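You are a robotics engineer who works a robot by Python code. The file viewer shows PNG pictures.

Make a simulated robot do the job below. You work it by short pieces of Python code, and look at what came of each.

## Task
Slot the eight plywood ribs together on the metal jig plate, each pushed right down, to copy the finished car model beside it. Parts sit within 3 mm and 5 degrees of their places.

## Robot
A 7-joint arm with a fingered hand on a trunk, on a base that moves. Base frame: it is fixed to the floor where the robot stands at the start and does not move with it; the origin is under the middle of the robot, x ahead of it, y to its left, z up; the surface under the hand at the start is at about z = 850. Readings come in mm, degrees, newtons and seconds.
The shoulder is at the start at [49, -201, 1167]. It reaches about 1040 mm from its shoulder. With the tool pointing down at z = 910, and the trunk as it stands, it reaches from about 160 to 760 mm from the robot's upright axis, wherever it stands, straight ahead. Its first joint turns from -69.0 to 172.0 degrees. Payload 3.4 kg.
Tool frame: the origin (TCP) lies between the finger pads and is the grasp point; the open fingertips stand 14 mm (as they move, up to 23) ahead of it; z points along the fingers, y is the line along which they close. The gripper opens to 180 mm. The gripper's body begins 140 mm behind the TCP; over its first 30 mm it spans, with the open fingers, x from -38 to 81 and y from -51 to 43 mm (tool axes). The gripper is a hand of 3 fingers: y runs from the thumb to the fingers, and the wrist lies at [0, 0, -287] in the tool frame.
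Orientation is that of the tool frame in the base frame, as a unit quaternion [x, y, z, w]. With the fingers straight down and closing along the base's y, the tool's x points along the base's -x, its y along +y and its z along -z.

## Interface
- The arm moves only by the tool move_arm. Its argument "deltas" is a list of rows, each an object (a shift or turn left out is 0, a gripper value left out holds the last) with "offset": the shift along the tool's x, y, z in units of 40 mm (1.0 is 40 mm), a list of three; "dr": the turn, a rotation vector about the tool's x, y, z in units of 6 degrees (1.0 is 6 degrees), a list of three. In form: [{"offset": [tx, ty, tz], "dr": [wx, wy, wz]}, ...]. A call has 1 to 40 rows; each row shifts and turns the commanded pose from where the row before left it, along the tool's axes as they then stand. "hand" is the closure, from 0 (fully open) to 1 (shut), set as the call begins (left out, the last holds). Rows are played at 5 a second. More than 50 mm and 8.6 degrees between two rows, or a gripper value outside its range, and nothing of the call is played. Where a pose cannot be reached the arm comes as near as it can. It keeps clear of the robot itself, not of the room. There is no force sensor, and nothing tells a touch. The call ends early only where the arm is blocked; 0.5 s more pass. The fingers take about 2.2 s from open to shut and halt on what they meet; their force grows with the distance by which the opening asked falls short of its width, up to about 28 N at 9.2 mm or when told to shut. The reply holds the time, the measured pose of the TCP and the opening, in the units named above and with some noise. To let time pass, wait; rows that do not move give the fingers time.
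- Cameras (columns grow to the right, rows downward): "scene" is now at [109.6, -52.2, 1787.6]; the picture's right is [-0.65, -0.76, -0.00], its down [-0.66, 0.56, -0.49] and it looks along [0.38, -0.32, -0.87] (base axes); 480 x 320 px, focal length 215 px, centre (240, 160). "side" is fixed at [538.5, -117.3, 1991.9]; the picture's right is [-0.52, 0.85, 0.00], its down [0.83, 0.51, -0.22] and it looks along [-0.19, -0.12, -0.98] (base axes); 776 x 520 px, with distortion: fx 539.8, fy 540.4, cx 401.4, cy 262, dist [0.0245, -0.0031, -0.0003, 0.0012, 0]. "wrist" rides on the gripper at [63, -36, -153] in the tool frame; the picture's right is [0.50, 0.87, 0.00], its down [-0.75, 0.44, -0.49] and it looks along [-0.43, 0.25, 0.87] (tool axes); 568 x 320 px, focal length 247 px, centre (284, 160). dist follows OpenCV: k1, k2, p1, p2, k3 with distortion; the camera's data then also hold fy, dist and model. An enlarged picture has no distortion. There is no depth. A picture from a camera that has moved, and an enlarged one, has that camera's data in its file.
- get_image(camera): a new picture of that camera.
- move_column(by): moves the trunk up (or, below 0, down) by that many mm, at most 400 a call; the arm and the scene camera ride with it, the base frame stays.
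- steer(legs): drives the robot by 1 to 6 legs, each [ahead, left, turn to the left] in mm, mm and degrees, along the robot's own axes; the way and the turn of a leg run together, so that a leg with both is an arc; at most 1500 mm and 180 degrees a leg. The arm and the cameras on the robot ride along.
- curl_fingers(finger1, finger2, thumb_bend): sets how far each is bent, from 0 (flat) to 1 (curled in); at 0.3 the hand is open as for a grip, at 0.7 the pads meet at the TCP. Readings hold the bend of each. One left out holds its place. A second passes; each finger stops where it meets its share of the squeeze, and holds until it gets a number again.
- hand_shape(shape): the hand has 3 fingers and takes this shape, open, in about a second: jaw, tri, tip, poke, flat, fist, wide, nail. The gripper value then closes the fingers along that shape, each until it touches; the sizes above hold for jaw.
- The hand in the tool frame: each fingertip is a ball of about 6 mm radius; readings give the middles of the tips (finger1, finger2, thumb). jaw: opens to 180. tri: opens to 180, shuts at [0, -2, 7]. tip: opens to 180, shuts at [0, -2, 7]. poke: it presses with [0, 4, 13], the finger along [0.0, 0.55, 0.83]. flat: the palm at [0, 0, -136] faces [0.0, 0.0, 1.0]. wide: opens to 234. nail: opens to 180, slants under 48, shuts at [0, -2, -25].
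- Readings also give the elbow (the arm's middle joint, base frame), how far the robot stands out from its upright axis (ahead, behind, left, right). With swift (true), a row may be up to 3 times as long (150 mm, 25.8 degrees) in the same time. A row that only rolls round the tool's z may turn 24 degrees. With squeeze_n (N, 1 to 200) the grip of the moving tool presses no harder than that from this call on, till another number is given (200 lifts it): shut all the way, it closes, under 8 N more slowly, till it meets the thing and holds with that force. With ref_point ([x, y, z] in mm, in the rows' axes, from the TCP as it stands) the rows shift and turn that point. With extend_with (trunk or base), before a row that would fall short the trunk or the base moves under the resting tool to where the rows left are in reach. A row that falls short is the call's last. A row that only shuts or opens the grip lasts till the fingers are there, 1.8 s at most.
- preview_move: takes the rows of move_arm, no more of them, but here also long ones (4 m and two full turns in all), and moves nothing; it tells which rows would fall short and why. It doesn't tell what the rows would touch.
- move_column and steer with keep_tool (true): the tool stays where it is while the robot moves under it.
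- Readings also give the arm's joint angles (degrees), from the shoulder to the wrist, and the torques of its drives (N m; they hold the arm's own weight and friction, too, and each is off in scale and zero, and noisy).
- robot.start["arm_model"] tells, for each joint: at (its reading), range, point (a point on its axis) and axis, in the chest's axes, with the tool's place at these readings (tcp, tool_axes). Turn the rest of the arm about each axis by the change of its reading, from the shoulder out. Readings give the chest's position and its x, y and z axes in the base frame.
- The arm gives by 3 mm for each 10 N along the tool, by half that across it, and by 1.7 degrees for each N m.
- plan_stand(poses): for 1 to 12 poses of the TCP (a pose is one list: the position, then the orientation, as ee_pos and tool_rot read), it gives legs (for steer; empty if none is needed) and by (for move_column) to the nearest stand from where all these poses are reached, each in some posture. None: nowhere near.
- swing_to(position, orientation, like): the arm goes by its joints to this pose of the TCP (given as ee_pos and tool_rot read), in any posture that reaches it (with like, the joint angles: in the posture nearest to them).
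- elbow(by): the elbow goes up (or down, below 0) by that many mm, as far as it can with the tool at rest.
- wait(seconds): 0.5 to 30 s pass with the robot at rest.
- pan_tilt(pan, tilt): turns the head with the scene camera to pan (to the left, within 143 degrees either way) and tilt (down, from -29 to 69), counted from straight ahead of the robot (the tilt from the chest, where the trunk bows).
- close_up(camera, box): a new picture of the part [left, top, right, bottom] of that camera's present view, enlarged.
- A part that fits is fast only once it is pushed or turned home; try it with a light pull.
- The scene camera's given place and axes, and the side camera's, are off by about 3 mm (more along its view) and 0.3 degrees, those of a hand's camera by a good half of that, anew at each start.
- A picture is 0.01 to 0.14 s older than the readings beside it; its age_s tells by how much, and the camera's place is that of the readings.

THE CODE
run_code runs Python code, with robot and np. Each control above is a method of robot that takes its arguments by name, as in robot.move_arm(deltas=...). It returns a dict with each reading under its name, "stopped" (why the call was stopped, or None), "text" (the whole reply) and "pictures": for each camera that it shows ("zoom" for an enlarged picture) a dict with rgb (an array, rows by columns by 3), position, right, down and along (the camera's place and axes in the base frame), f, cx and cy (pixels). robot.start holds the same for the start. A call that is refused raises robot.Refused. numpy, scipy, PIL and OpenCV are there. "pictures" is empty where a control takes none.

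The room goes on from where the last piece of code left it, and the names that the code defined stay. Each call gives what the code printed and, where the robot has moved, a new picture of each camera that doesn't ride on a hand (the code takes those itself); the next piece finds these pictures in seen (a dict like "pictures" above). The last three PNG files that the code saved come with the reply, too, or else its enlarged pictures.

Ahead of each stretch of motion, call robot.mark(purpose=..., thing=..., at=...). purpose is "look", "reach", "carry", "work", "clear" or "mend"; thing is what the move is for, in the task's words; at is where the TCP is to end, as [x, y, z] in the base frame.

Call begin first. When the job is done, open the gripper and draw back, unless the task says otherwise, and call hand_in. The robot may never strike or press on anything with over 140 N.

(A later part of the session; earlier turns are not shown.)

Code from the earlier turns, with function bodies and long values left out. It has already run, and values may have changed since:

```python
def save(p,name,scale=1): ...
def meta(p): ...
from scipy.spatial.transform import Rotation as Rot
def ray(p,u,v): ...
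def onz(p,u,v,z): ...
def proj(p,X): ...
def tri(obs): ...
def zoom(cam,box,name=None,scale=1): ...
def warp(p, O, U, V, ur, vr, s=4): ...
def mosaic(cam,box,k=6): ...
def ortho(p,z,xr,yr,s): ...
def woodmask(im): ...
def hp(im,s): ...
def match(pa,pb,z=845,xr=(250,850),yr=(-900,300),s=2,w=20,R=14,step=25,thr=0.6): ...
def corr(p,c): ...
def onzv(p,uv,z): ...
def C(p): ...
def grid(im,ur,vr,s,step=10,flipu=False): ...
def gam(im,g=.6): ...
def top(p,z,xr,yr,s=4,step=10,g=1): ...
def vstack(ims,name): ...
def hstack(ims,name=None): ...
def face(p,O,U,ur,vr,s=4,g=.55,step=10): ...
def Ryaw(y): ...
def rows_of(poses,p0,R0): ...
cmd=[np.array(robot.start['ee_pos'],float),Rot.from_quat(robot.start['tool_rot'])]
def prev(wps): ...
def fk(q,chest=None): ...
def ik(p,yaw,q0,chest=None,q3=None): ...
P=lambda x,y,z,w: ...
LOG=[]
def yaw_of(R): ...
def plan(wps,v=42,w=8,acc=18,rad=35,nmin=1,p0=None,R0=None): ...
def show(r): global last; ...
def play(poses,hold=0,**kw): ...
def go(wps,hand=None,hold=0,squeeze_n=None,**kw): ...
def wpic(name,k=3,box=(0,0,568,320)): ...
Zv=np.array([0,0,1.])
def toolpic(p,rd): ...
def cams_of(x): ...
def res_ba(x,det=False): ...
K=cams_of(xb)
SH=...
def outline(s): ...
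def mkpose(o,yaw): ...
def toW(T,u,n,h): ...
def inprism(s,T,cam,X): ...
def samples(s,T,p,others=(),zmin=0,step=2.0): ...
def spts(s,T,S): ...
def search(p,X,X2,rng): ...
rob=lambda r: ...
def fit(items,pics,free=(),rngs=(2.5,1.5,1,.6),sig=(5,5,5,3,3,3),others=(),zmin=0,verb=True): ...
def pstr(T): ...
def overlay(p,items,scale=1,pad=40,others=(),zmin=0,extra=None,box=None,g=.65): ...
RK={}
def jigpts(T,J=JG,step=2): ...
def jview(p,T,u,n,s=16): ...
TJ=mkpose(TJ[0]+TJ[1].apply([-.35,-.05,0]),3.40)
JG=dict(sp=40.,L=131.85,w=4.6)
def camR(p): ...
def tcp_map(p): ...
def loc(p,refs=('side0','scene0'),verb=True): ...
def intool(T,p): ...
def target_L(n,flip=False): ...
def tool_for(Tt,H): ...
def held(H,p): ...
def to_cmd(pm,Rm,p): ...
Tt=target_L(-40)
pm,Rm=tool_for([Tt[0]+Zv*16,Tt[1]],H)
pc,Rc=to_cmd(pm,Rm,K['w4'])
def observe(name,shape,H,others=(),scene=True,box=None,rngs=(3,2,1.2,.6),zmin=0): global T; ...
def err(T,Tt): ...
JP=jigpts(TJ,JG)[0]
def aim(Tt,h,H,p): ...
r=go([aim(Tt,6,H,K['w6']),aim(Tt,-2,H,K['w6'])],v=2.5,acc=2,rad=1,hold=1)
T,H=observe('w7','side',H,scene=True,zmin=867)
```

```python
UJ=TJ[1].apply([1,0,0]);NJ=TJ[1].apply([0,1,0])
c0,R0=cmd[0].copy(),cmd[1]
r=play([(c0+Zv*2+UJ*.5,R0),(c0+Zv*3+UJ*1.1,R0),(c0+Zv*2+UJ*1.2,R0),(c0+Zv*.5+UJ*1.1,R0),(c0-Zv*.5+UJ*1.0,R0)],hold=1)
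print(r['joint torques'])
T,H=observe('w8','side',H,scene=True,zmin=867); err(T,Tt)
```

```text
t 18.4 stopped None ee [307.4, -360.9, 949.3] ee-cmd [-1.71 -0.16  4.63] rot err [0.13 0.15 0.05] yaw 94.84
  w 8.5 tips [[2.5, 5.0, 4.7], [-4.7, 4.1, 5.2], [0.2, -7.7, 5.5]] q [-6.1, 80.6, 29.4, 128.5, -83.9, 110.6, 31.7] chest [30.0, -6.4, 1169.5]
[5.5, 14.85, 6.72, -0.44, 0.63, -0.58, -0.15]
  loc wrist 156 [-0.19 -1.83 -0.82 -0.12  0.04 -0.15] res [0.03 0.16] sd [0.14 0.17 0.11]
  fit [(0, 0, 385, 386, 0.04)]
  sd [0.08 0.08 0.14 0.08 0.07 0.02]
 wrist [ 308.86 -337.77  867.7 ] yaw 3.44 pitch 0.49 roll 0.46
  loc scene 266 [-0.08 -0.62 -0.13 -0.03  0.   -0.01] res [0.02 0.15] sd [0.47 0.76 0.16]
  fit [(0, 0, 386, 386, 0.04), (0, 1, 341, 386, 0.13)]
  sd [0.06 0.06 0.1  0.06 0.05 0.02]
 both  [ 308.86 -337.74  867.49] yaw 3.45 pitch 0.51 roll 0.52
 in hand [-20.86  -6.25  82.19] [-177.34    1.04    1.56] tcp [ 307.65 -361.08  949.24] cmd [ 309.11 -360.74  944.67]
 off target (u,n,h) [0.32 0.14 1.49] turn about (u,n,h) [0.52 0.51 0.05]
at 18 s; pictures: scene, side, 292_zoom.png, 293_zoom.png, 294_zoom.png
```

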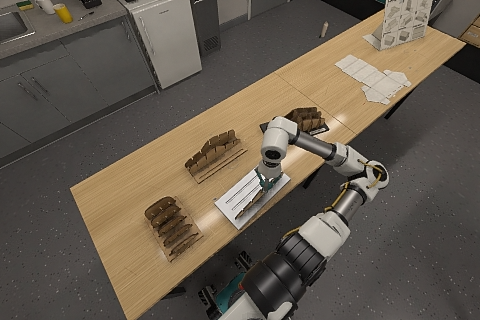

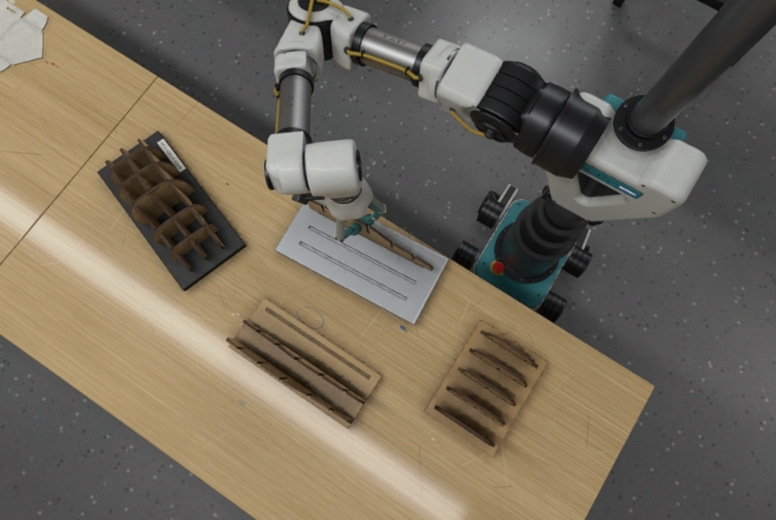

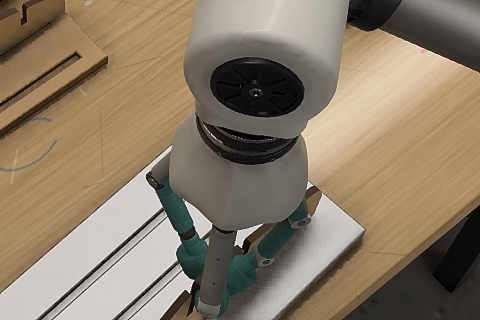

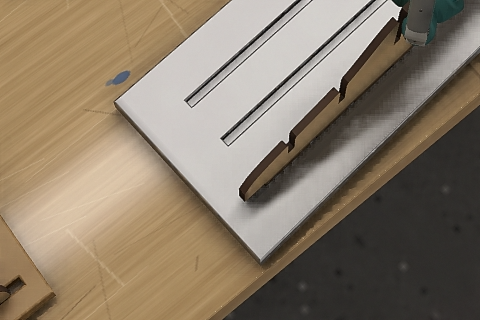

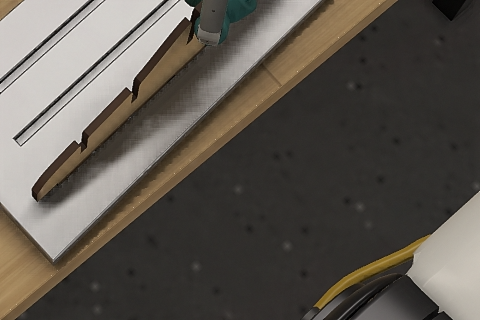

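```python
c0,R0=cmd[0].copy(),cmd[1]
r=play([(c0-Zv*d+NJ*.1*d-UJ*.05*d,R0) for d in(1.3,2.6,4)],hold=1)
print(r['joint torques'])
T,H=observe('w9','side',H,scene=True,zmin=867); err(T,Tt)
overlay(K['w9s'],[['side',T]],2.5,pad=60,zmin=866).save('b.png')
```

```text
t 19.3 stopped None ee [307.1, -359.6, 947.5] ee-cmd [-2.4   0.92  6.83] rot err [0.13 0.15 0.05] yaw 94.84
  w 8.6 tips [[2.5, 5.0, 4.7], [-4.7, 4.1, 5.2], [0.2, -7.7, 5.5]] q [-6.2, 80.4, 29.2, 128.5, -84.3, 110.4, 31.5] chest [30.7, -5.8, 1169.9]
[4.09, 14.38, 4.78, -1.12, -0.07, -0.56, -0.21]
  loc wrist 154 [ 1.35 -0.93 -1.16 -0.14  0.04 -0.17] res [0.03 0.16] sd [0.14 0.2  0.12]
  fit [(0, 0, 375, 375, 0.03)]
  sd [0.08 0.08 0.14 0.08 0.07 0.02]
 wrist [ 308.93 -338.44  865.65] yaw 3.45 pitch -0.23 roll 0.17
  loc scene 265 [ 0.   -0.49 -0.2  -0.02 -0.   -0.01] res [0.02 0.14] sd [0.46 0.73 0.16]
  fit [(0, 0, 375, 375, 0.04), (0, 1, 326, 372, 0.12)]
  sd [0.06 0.07 0.1  0.06 0.05 0.02]
 both  [ 308.94 -338.44  865.58] yaw 3.45 pitch -0.23 roll 0.19
 in hand [-19.99  -5.57  81.94] [-177.76    1.78    1.6 ] tcp [ 308.18 -360.87  947.07] cmd [ 309.5  -360.52  940.67]
 off target (u,n,h) [ 1.03  0.18 -0.42] turn about (u,n,h) [ 0.19 -0.23  0.05]
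at 19 s; pictures: scene, side, b.png
```

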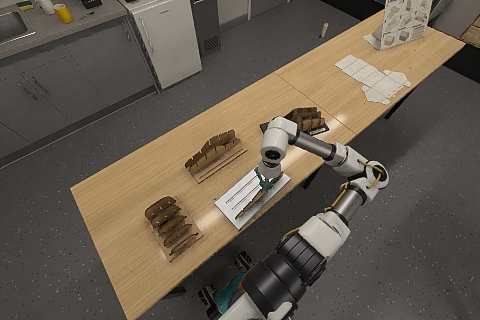

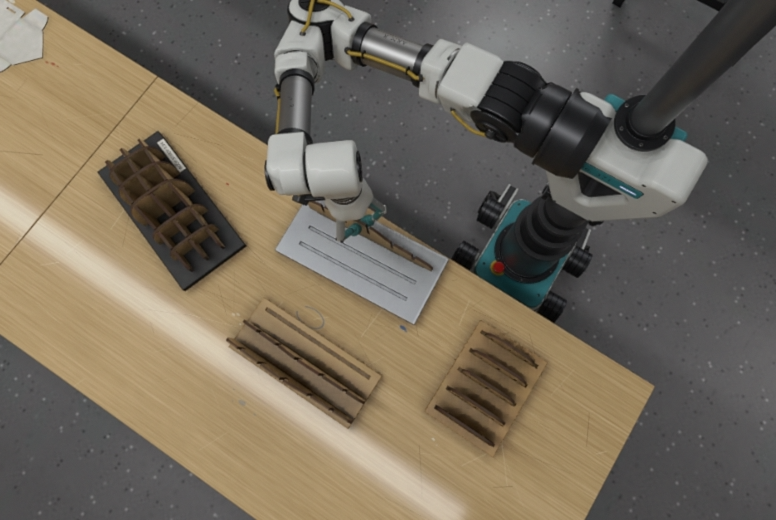

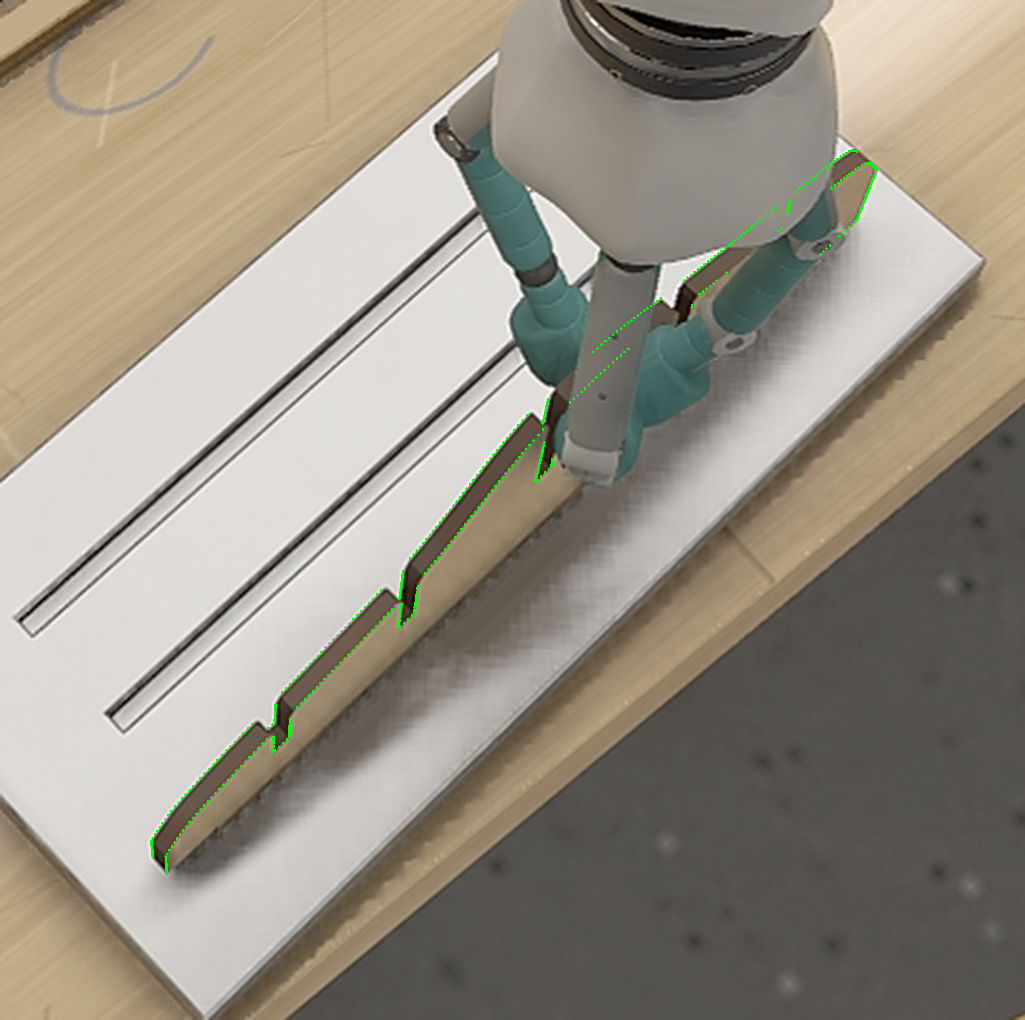

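```python
# level the outline models with the racks' known level seats
its=[[n,[np.r_[T_[0][:2],862.],Rot.from_euler('z',T_[1].as_euler('ZYX')[0])]] for n,T_ in (RK['L1'],RK['L2'],RK['L3'])]
Ts=fit(its,[K['wrist0'],K['scene0'],K['side0'],K['w1']],zmin=863.5,rngs=(1.2,.8,.6),sig=(1,1,.005,.5,.002,.3),free=[(n,k,s) for n in('side','mid') for k,s in(('kh',1.),('su',.5),('sb',1.))])
for i,T_ in enumerate(Ts): RK['L%d'%(i+1)][1]=T_; print(pstr(T_))
print(SH['side']['su'],SH['side']['sb'],SH['mid']['su'],SH['mid']['sb'])
T,=fit([['side',T]],[K['w9'],K['w9s']],rngs=(1,.6),zmin=867); err(T,Tt); H=intool(T,K['w9'])
c0,R0=cmd[0].copy(),cmd[1]
r=play([(c0+Zv*d,R0) for d in(2.5,5,6.8)],hold=1)
print(r['joint torques'])
T,H=observe('w10','side',H,scene=True,zmin=867); err(T,Tt)
overlay(K['w10'],[['side',T]],1,pad=60,zmin=866).save('b.png')
```

```text
fit [(0, 0, 528, 535, 0.06), (0, 1, 530, 534, 0.11), (0, 2, 519, 538, 0.09), (0, 3, 438, 438, 0.04), (1, 0, 531, 532, 0.07), (1, 1, 548, 551, 0.13), (1, 2, 545, 546, 0.08), (1, 3, 299, 302, 0.04), (2, 0, 545, 557, 0.12), (2, 1, 530, 537, 0.21), (2, 2, 541, 554, 0.1), (2, 3, 247, 255, 0.05)]
[ 555.13 -313.04  862.  ] yaw -1.27 pitch -0.00 roll -0.00
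[ 600.07 -314.05  862.  ] yaw 178.73 pitch -0.00 roll 0.02
[ 645.07 -315.09  862.  ] yaw -1.24 pitch -0.00 roll 0.00
[-105.01  -54.98   -0.01   55.03  108.01] [21.53 27.88 46.11 41.07 32.9 ] [-104.96  -55.03   -0.06   54.94  107.88] [24.59 30.86 49.1  43.96 36.03]
  fit [(0, 0, 375, 375, 0.03), (0, 1, 323, 368, 0.12)]
  sd [0.06 0.07 0.09 0.06 0.06 0.02]
 off target (u,n,h) [ 0.82  0.12 -0.13] turn about (u,n,h) [ 0.14 -0.01  0.05]
t 20.3 stopped None ee [306.7, -359.6, 947.8] ee-cmd [-2.8   0.92  0.33] rot err [0.12 0.31 0.06] yaw 94.83
  w 8.5 tips [[2.5, 5.0, 4.7], [-4.7, 4.1, 5.2], [0.2, -7.7, 5.5]] q [-6.1, 80.8, 29.1, 128.5, -83.9, 110.4, 31.7] chest [30.0, -7.2, 1168.6]
[8.16, 17.4, 9.36, -1.56, 0.98, -0.42, -0.2]
  loc wrist 166 [-0.02 -1.21 -0.84 -0.1   0.03  0.02] res [0.03 0.14] sd [0.14 0.16 0.1 ]
  fit [(0, 0, 377, 377, 0.03)]
  sd [0.08 0.08 0.14 0.08 0.07 0.02]
 wrist [ 308.85 -338.05  866.08] yaw 3.43 pitch -0.02 roll -0.02
  loc scene 269 [-0.08 -0.78 -0.26 -0.04  0.   -0.01] res [0.03 0.14] sd [0.48 0.76 0.16]
  fit [(0, 0, 376, 376, 0.03), (0, 1, 324, 366, 0.11)]
  sd [0.06 0.07 0.09 0.06 0.05 0.02]
 both  [ 308.85 -338.03  865.97] yaw 3.44 pitch -0.00 roll 0.01
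 in hand [-20.16  -5.7   82.51] [-177.74    1.59    1.61] tcp [ 308.3  -360.69  948.02] cmd [ 309.5  -360.52  947.47]
 off target (u,n,h) [ 0.61  0.12 -0.03] turn about (u,n,h) [ 0.01 -0.    0.04]
at 20 s; pictures: scene, side, b.png
```

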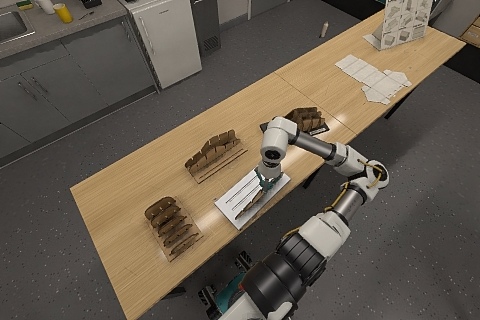

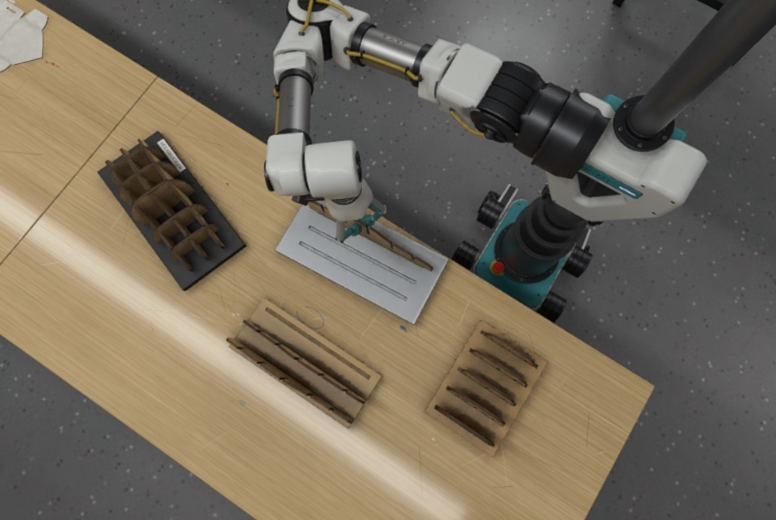

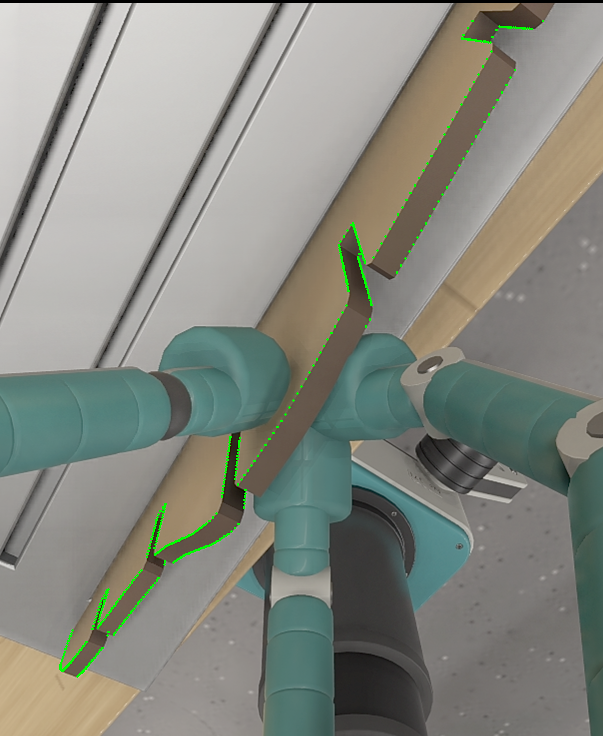

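```python
PL={'L1':['side',T]}
TJ0=TJ; TJ=mkpose(TJ[0]+TJ[1].apply([.55,.1,0]),3.43); UJ=TJ[1].apply([1,0,0]);NJ=TJ[1].apply([0,1,0])
robot.mark(purpose='clear',thing='near side rib',at=list(cmd[0]+Zv*50))
r=play([],hold=1,hand=0.84)
Tr=RK['L3'][1]; g=Tr[0]+Tr[1].apply([19,-2.7,0]); g[2]=952; OFF=np.array([1.4,-.3,-.4]); Rg=Ryaw(88.7)
robot.mark(purpose='reach',thing='centre long rib',at=list(g))
up=cmd[0].copy(); up[2]=1005
ps=plan([(up,cmd[1]),(g+OFF+Zv*55,Rg),(g+OFF+Zv*20,Rg)],v=42,acc=12,rad=22)[:-1]
ps+=plan([(g+OFF,Rg)],v=9,acc=7,p0=ps[-1][0],R0=ps[-1][1])
print(len(ps)); r=play(ps)
K['w11']=loc(wpic('w11')); print(tcp_map(K['w11'])[0],g)
overlay(K['w11'],[RK['L3'],RK['L2']],1,zmin=863).save('a.png')
```

```text
t 21.8 stopped None ee [307.1, -359.7, 948.3] ee-cmd [-2.4   0.82  0.83] rot err [0.12 0.31 0.06] yaw 94.83
  w 27.9 tips [[18.1, 9.0, 6.9], [-17.0, 9.3, 7.2], [-0.3, -19.6, 6.9]] q [-6.0, 80.8, 29.1, 128.5, -83.9, 110.3, 31.7] chest [30.1, -7.3, 1168.7]
17
t 26.0 stopped None ee [641.6, -333.8, 954.2] ee-cmd [-1.76  0.52  2.6 ] rot err [0.08 0.08 0.09] yaw 88.79
  w 27.8 tips [[18.1, 9.0, 6.9], [-18.0, 9.9, 7.3], [-0.3, -19.6, 6.9]] q [-49.0, 138.3, 36.4, 71.7, -55.8, 74.4, 14.0] chest [32.1, -5.6, 1170.2]
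  loc wrist 402 [-1.07 -0.59 -0.59 -0.03 -0.02 -0.07] res [0.04 0.21] sd [0.08 0.06 0.04]
[ 642.33 -333.42  952.57] [ 641.96 -334.02  952.  ]
at 26 s; pictures: scene, side, a.png
```

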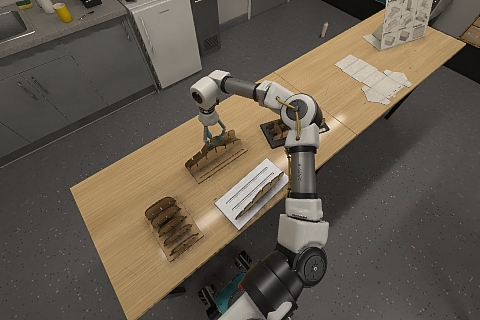

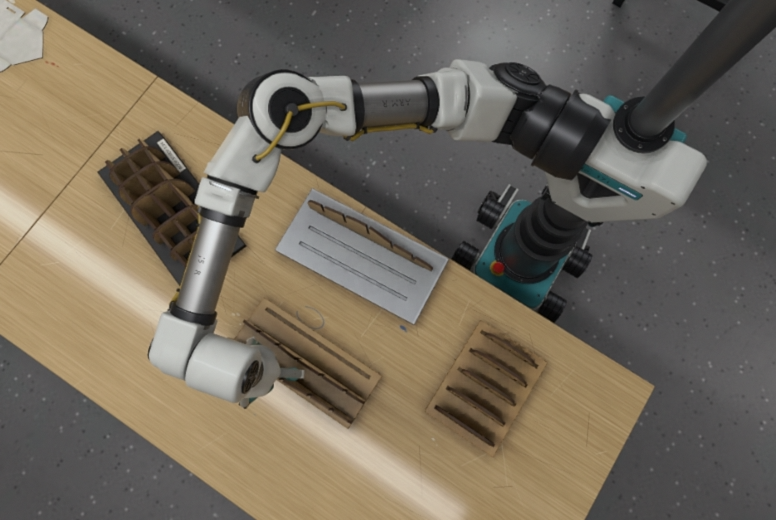

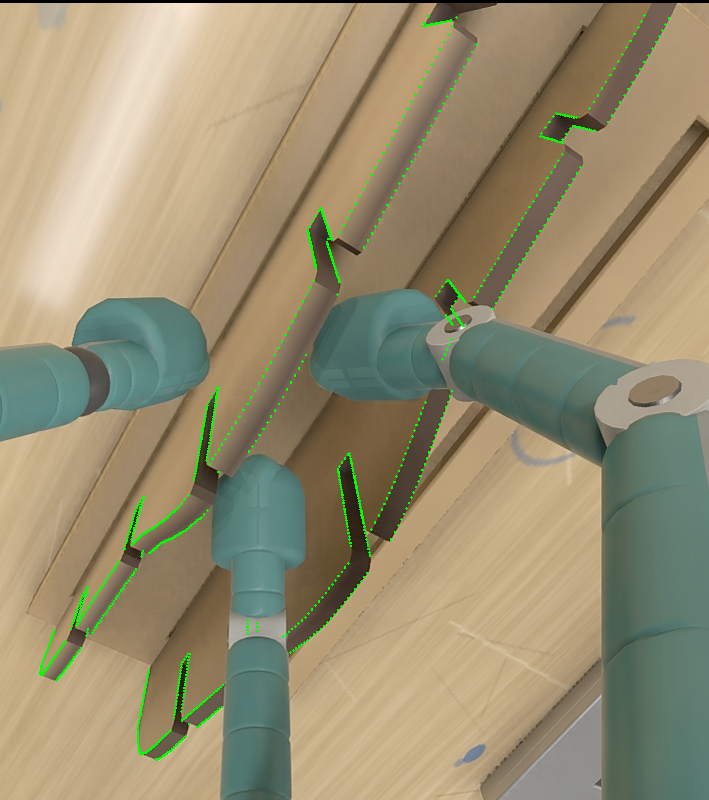

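```python
r=play([],hold=1,hand=1.0)
K['w12']=loc(wpic('w12',2))
T,=fit([RK['L3']],[K['w12']],zmin=863,others=[RK['L2']]); print(pstr(T)); H=intool(T,K['w12']); print(H[0],H[1].as_euler('xyz',degrees=True))
Tt=target_L(0); pm,Rm=tool_for([Tt[0]+Zv*17,Tt[1]],H); OJ=np.array([1.1,.6,-1.3])
robot.mark(purpose='carry',thing='centre long rib',at=list(pm-Zv*17))
pc,Rc=pm+OJ,Rm*tcp_map(K['w12'])[1].inv()*cmd[1]
c0=cmd[0].copy()
ps=[(c0+Zv*d,cmd[1]) for d in(3,9)]
ps+=plan([(c0+Zv*124,cmd[1]),(c0+Zv*124+[-100,-4,0],cmd[1]),(pc+Zv*32,Rc),(pc,Rc)],v=36,acc=9,rad=25,p0=ps[-1][0])
print(len(ps)); r=play(ps,hold=1)
T,H=observe('w13','mid',H,rngs=(5,3,2,1.2,.6),others=[PL['L1']]); err(T,Tt)
JP=jigpts(TJ0,JG)[0]
overlay(K['w13'],[['mid',T],PL['L1']],1.2,pad=100,extra=JP,zmin=866).save('a.png'); overlay(K['w13s'],[['mid',T],PL['L1']],2,pad=60,zmin=866).save('b.png')
```

```text
t 27.5 stopped None ee [641.7, -333.7, 953.8] ee-cmd [-1.66  0.62  2.2 ] rot err [0.   0.16 0.09] yaw 88.79
  w 6.1 tips [[3.3, 6.4, 6.4], [-3.5, 5.4, 4.3], [-0.5, -6.7, 5.7]] q [-49.0, 138.3, 36.4, 71.7, -55.8, 74.4, 14.0] chest [32.2, -5.6, 1170.2]
  loc wrist 340 [-1.22 -0.61 -0.54 -0.03  0.   -0.06] res [0.04 0.15] sd [0.09 0.07 0.04]
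  fit [(0, 0, 364, 364, 0.08)]
  sd [0.13 0.12 0.23 0.11 0.11 0.03]
[ 644.55 -315.14  862.48] yaw -1.27 pitch -0.15 roll 0.46
[-18.18  -1.63  89.72] [-179.56    0.17    0.12]
19
t 31.7 stopped None ee [347.3, -352.7, 973.2] ee-cmd [-2.76  0.76  1.82] rot err [-0.06 -0.06 -0.07] yaw 93.32
  w 6.0 tips [[3.7, 6.3, 6.1], [-3.0, 6.2, 5.2], [-0.5, -6.7, 5.7]] q [-5.4, 94.9, 24.8, 124.3, -78.2, 98.9, 33.4] chest [32.0, -6.9, 1166.5]
  loc wrist 229 [ 0.85 -0.76 -0.89 -0.06  0.   -0.15] res [0.03 0.15] sd [0.08 0.11 0.08]
  fit [(0, 0, 437, 471, 0.04)]
  sd [0.11 0.04 0.18 0.04 0.09 0.02]
 wrist [ 348.47 -336.14  883.  ] yaw 4.67 pitch -0.39 roll 0.50
  loc scene 286 [-0.08 -0.47 -0.15 -0.02  0.   -0.01] res [0.02 0.18] sd [0.43 0.72 0.15]
  fit [(0, 0, 443, 471, 0.05), (0, 1, 483, 531, 0.17)]
  sd [0.07 0.03 0.1  0.03 0.06 0.01]
 both  [ 348.5  -336.22  883.16] yaw 4.67 pitch -0.44 roll 0.51
 in hand [-17.22  -1.79  89.53] [-179.12    0.55   -1.33] tcp [ 348.31 -353.64  972.66] cmd [ 350.06 -353.46  971.38]
 off target (u,n,h) [ 0.61 -0.29 17.16] turn about (u,n,h) [ 0.52 -0.43  1.24]
at 32 s; pictures: scene, side, a.png, b.png
```

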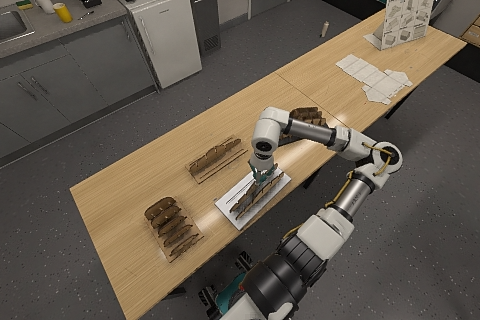

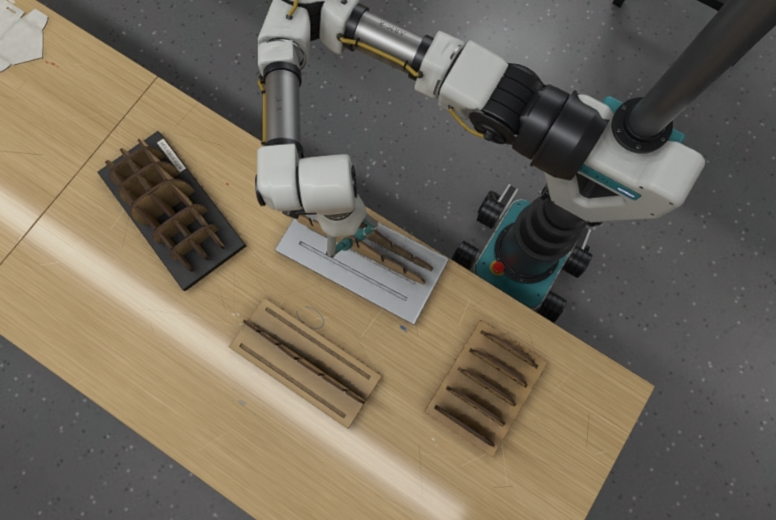

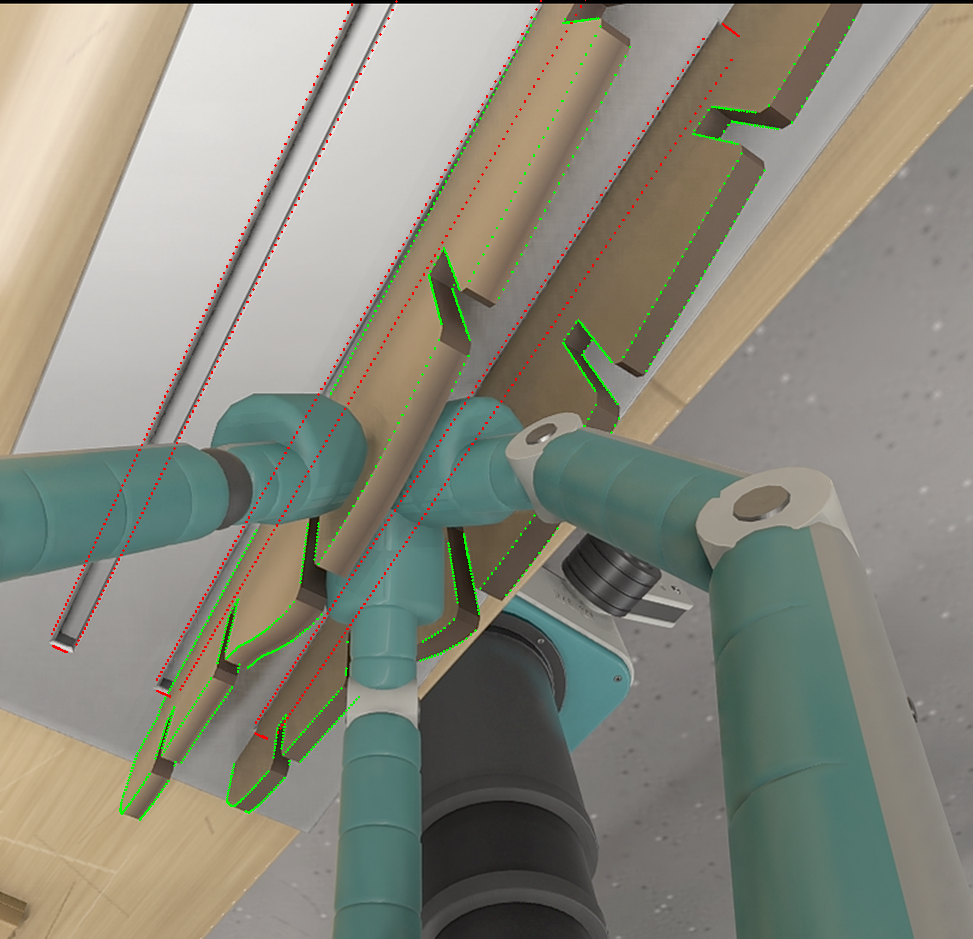

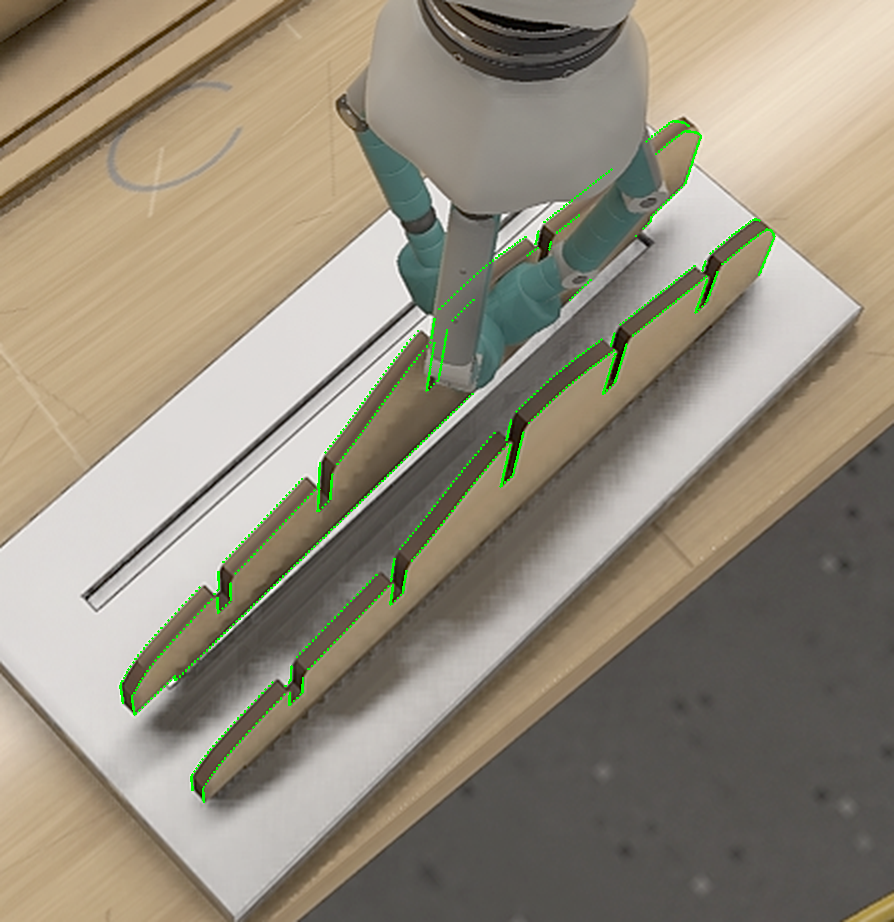

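```python
r=go([aim(Tt,8.3,H,K['w13'])],v=5,acc=3,hold=1)
T,H=observe('w14','mid',H,others=[PL['L1']]); err(T,Tt)
overlay(K['w14'],[['mid',T]],1.7,pad=60,extra=JP,zmin=866).save('a.png')
```

```text
t 32.8 stopped None ee [347.9, -353.9, 963.9] ee-cmd [-2.88 -0.44  1.51] rot err [ 0.09 -0.02  0.12] yaw 92.26
  w 6.0 tips [[3.7, 6.3, 6.1], [-3.0, 6.2, 5.2], [-0.5, -6.7, 5.7]] q [-6.1, 94.5, 23.9, 124.0, -78.8, 98.1, 33.9] chest [32.1, -6.8, 1166.5]
  loc wrist 229 [ 0.37 -0.81 -1.82  0.01 -0.   -0.05] res [0.03 0.23] sd [0.09 0.11 0.08]
  fit [(0, 0, 438, 469, 0.08)]
  sd [0.12 0.07 0.19 0.06 0.09 0.03]
 wrist [ 348.59 -335.73  873.44] yaw 3.77 pitch 0.13 roll 0.09
  loc scene 288 [-0.33 -0.57 -0.28 -0.03  0.01 -0.01] res [0.03 0.25] sd [0.45 0.75 0.16]
  fit [(0, 0, 442, 471, 0.05), (0, 1, 492, 539, 0.22)]
  sd [0.07 0.03 0.1  0.03 0.06 0.01]
 both  [ 348.39 -335.86  873.61] yaw 3.71 pitch 0.03 roll -0.10
 in hand [-17.23  -1.73  89.76] [-179.16    0.56   -1.33] tcp [ 348.91 -353.98  963.21] cmd [ 350.78 -353.46  962.39]
 off target (u,n,h) [ 0.24 -0.39  7.61] turn about (u,n,h) [-0.1   0.03  0.28]
at 33 s; pictures: scene, side, a.png
```

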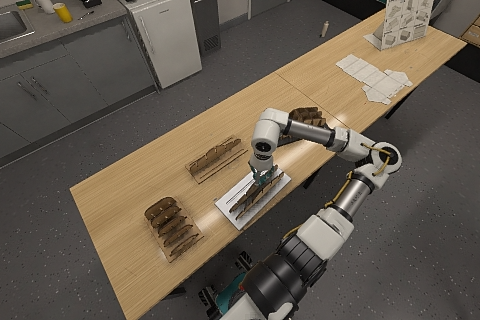

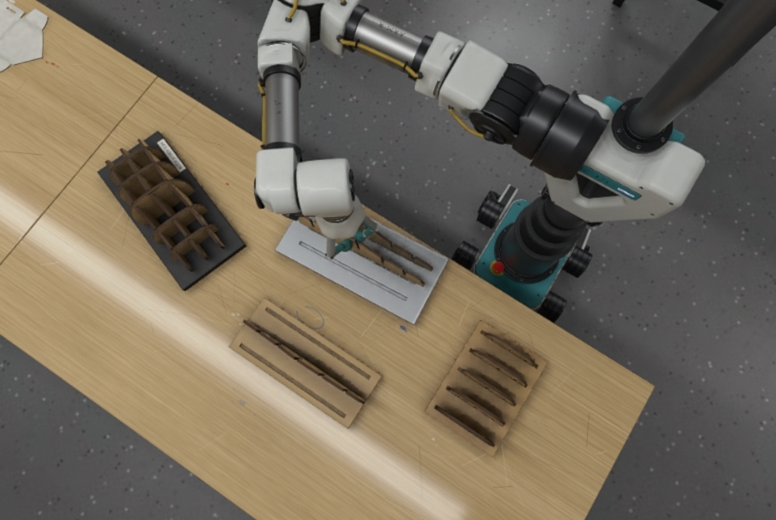

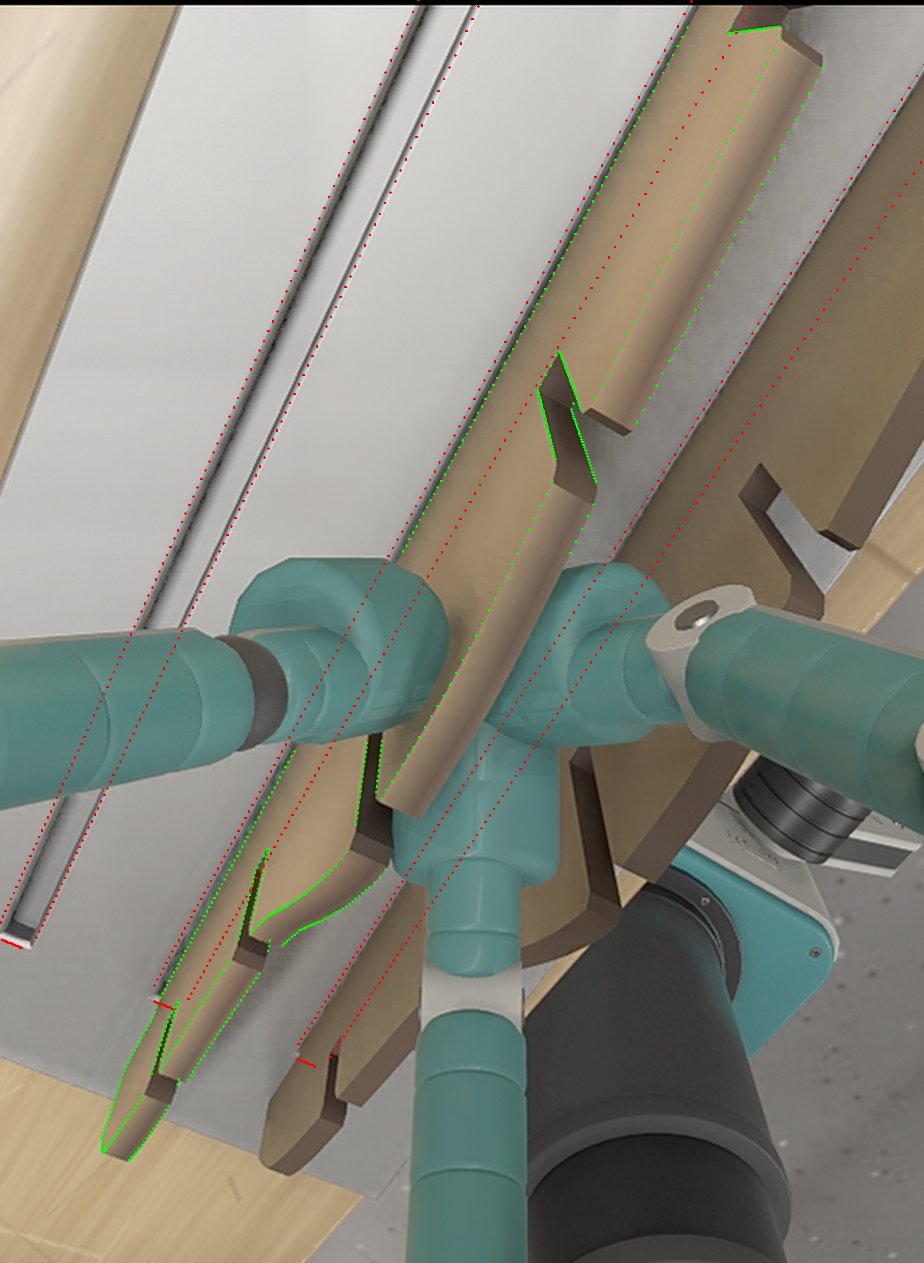

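```python
robot.mark(purpose='work',thing='centre long rib',at=list(tool_for(Tt,H)[0]))
r=go([aim(Tt,5.8,H,K['w14']),aim(Tt,-6,H,K['w14'])],v=2.5,acc=1.5,rad=1,hold=1)
print(r['joint torques'],LOG[-2]['joint torques'])
T,H=observe('w15','mid',H,zmin=867,others=[PL['L1']]); err(T,Tt)
overlay(K['w15s'],[['mid',T],PL['L1']],2.5,pad=60,zmin=866).save('b.png')
```

```text
t 34.5 stopped None ee [349.1, -352.7, 956.2] ee-cmd [-1.81  0.46  7.41] rot err [ 0.12 -0.08 -0.25] yaw 91.62
  w 6.6 tips [[3.7, 6.3, 6.1], [-3.0, 6.2, 5.2], [0.1, -5.8, 5.8]] q [-6.6, 94.3, 23.2, 124.1, -79.6, 97.2, 34.3] chest [30.9, -7.2, 1166.7]
[4.42, 14.43, 4.62, -0.75, 0.72, -1.48, -0.23] [9.28, 16.45, 10.54, -2.59, 0.89, 0.01, -0.15]
  loc wrist 206 [-1.04  0.24 -1.12 -0.12  0.02 -0.07] res [0.04 0.26] sd [0.09 0.15 0.11]
  fit [(0, 0, 343, 375, 0.05)]
  sd [0.11 0.09 0.19 0.08 0.09 0.02]
 wrist [ 348.79 -335.25  867.92] yaw 3.44 pitch 0.70 roll 0.01
  loc scene 285 [-0.25 -0.66 -0.29 -0.03  0.01 -0.01] res [0.03 0.19] sd [0.44 0.75 0.16]
  fit [(0, 0, 342, 374, 0.06), (0, 1, 368, 425, 0.17)]
  sd [0.07 0.07 0.11 0.06 0.06 0.02]
 both  [ 348.82 -335.28  867.98] yaw 3.45 pitch 0.70 roll 0.02
 in hand [-17.81  -1.22  88.39] [-179.21   -0.13   -1.64] tcp [ 349.4  -353.92  956.2 ] cmd [ 350.91 -353.16  948.79]
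 off target (u,n,h) [-0.31  0.08  1.98] turn about (u,n,h) [0.02 0.7  0.02]
at 35 s; pictures: scene, side, b.png
```

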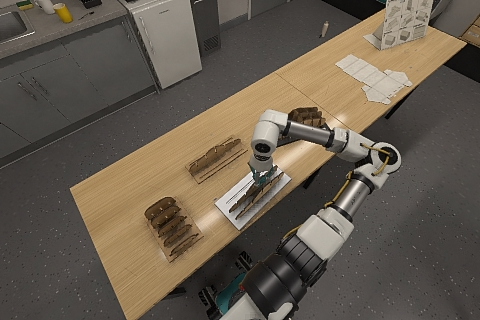

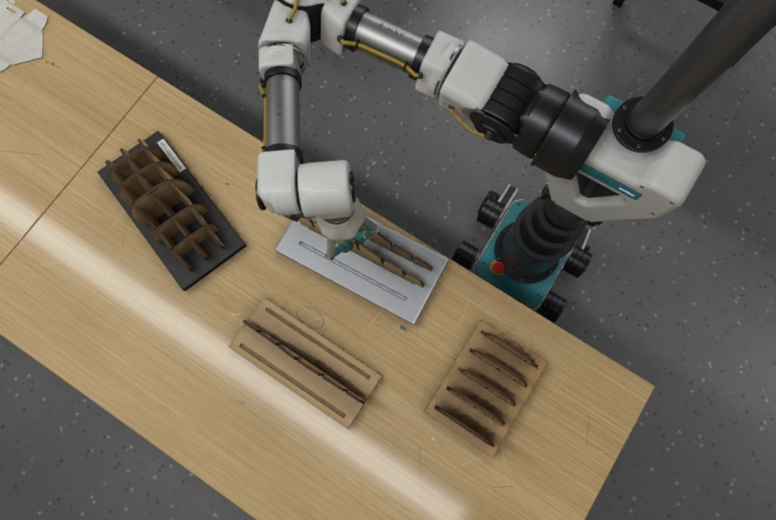

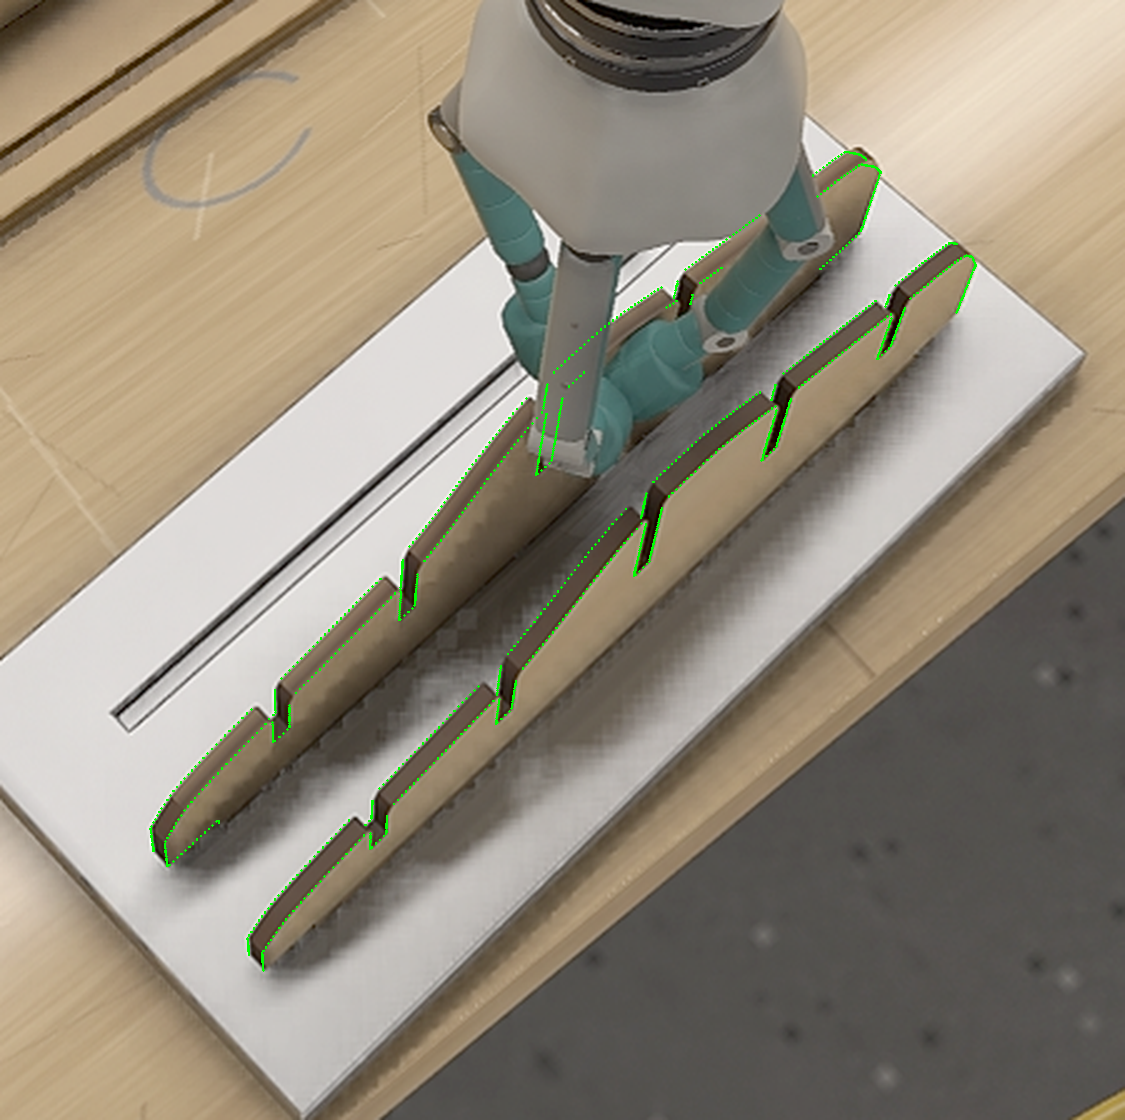

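```python
c0,R0=cmd[0].copy(),cmd[1]
r=play([(c0+UJ*.6,R0),(c0+UJ*1.2-Zv*.5,R0),(c0+UJ*1.4-Zv*1,R0)],hold=1)
print(r['joint torques'])
T,H=observe('w16','mid',H,zmin=867,others=[PL['L1']]); err(T,Tt)
overlay(K['w16s'],[['mid',T],PL['L1']],2,pad=60,zmin=866).save('b.png')
```

```text
t 35.4 stopped None ee [348.4, -353.0, 954.7] ee-cmd [-2.59  1.56  6.91] rot err [ 0.28  0.08 -0.09] yaw 91.78
  w 6.6 tips [[3.7, 6.3, 6.1], [-3.0, 6.2, 5.2], [0.1, -5.8, 5.8]] q [-6.6, 93.9, 23.1, 124.1, -79.9, 97.3, 34.1] chest [31.3, -5.9, 1164.7]
[5.74, 14.34, 5.46, -1.53, -0.05, -0.16, -0.23]
  loc wrist 212 [ 0.92 -0.71 -1.22 -0.06  0.09 -0.07] res [0.03 0.2 ] sd [0.09 0.14 0.1 ]
  fit [(0, 0, 337, 365, 0.05)]
  sd [0.11 0.1  0.19 0.09 0.09 0.03]
 wrist [ 348.74 -335.9   865.99] yaw 3.45 pitch -0.01 roll 0.06
  loc scene 286 [-0.18 -0.46 -0.23 -0.02  0.01 -0.01] res [0.02 0.15] sd [0.42 0.73 0.15]
  fit [(0, 0, 337, 364, 0.06), (0, 1, 362, 418, 0.17)]
  sd [0.07 0.08 0.11 0.07 0.06 0.02]
 both  [ 348.77 -335.9   866.01] yaw 3.46 pitch 0.01 roll 0.08
 in hand [-16.98  -1.36  88.64] [-179.1     0.66   -1.57] tcp [ 349.29 -353.88  954.46] cmd [ 350.99 -354.56  947.79]
 off target (u,n,h) [ 0.3  -0.01  0.01] turn about (u,n,h) [0.08 0.01 0.03]
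at 35 s; pictures: scene, side, b.png
```

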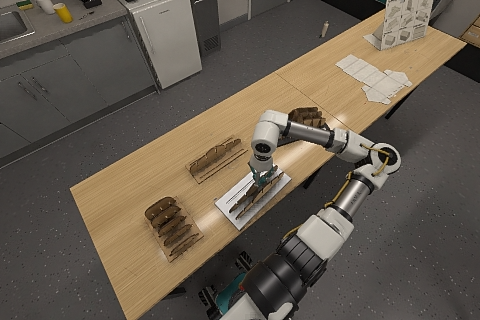

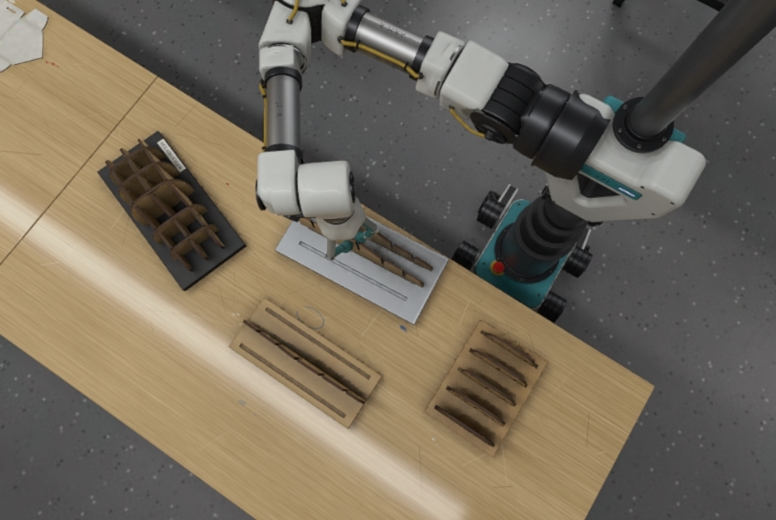

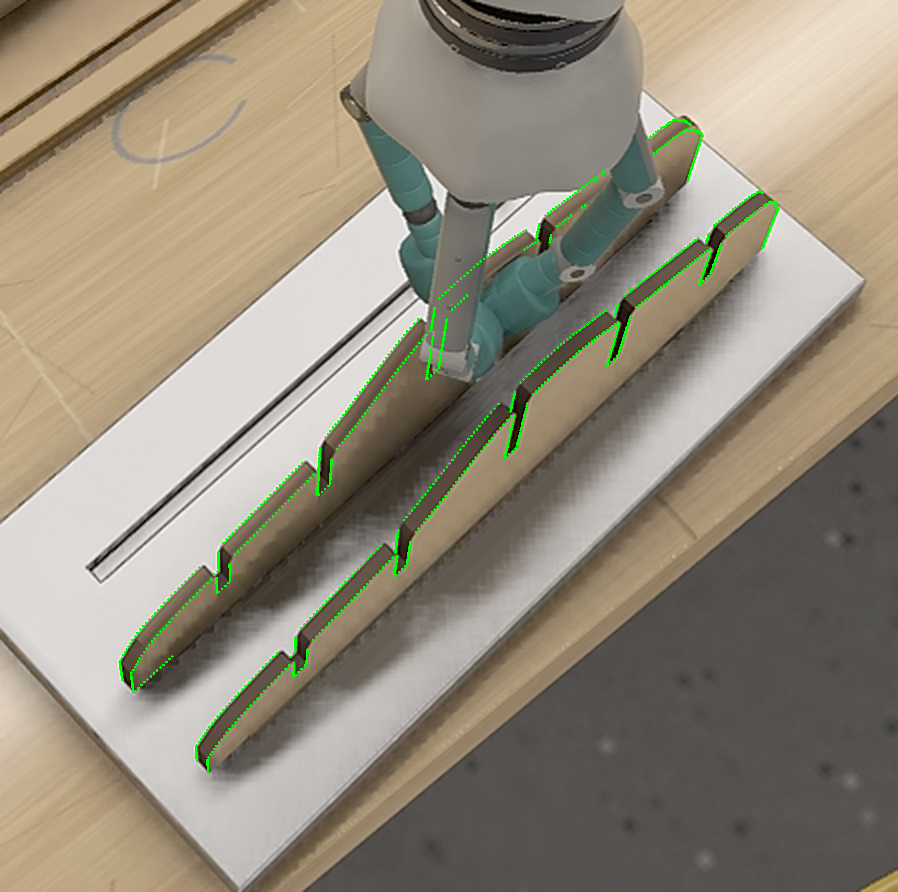

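```python
c0,R0=cmd[0].copy(),cmd[1]
r=play([(c0+Zv*d-UJ*.12*d,R0) for d in(3,6,7.8)],hold=1)
T,H=observe('w17','mid',H,zmin=867,others=[PL['L1']]); err(T,Tt); PL['L3']=['mid',T]
Tr=RK['L2'][1]; g=Tr[0]+Tr[1].apply([19,2.7,0]); g[2]=946; print(g)
r=prev([(351,-354,1010,92),(g[0],g[1],1000,88.7),(g[0],g[1],946,88.7),(g[0],g[1],1000,88.7),(590,-300,1000,150),(590,-330,1000,210),(560,-350,990,273.4),(392,-352,980,273.4),(392,-352,940,273.4)])
r=prev([(351,-354,1010,92),(g[0],g[1],1000,88.7),(g[0],g[1],946,88.7),(g[0],g[1],1000,88.7),(590,-300,1000,30),(590,-330,1000,-30),(560,-350,990,-86.6),(392,-352,980,-86.6),(392,-352,940,-86.6)])
overlay(K['w17s'],[['mid',T],PL['L1']],1,pad=60,zmin=866).save('b.png')
```

```text
t 36.4 stopped None ee [348.6, -353.3, 956.7] ee-cmd [-2.33  0.32  1.11] rot err [ 0.28  0.08 -0.09] yaw 91.78
  w 6.2 tips [[3.7, 6.3, 6.1], [-3.0, 6.2, 5.2], [0.1, -5.8, 5.8]] q [-6.3, 94.0, 23.2, 124.1, -79.6, 97.6, 34.2] chest [31.9, -6.2, 1166.0]
  loc wrist 213 [ 0.27 -1.56 -2.1  -0.1  -0.01  0.04] res [0.03 0.16] sd [0.09 0.13 0.1 ]
  fit [(0, 0, 341, 374, 0.05)]
  sd [0.11 0.09 0.19 0.09 0.09 0.03]
 wrist [ 348.81 -335.86  867.06] yaw 3.44 pitch 0.16 roll 0.00
  loc scene 285 [-0.43 -0.59 -0.36 -0.02  0.02 -0.01] res [0.03 0.22] sd [0.45 0.76 0.16]
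  fit [(0, 0, 342, 374, 0.05), (0, 1, 376, 425, 0.19)]
  sd [0.07 0.07 0.11 0.06 0.06 0.02]
 both  [ 348.84 -335.88  867.02] yaw 3.45 pitch 0.16 roll 0.03
 in hand [-17.27  -1.58  89.5 ] [-179.      0.49   -1.57] tcp [ 349.38 -354.11  956.34] cmd [ 350.93 -353.62  955.59]
 off target (u,n,h) [0.29 0.06 1.02] turn about (u,n,h) [0.03 0.16 0.02]
[ 597.79 -294.99  946.  ]
every row is in reach
fingertips at the last pose, as now bent (base frame): [[395.0, -347.0, 935.0], [396.0, -354.0, 936.0], [383.0, -351.0, 935.0]]
would fall short: row 7, 8, 9 (row 7: joint 2, 7 at its end (1 is at the shoulder); short by 3.0 mm and 6.0 degrees; another posture of the arm reaches the last pose; with extend_with the robot looks for a place from which the rows are in reach)
fingertips at the last pose, as now bent (base frame): [[395.0, -347.0, 935.0], [396.0, -354.0, 936.0], [384.0, -351.0, 935.0]]
at 36 s; pictures: scene, side, b.png
```

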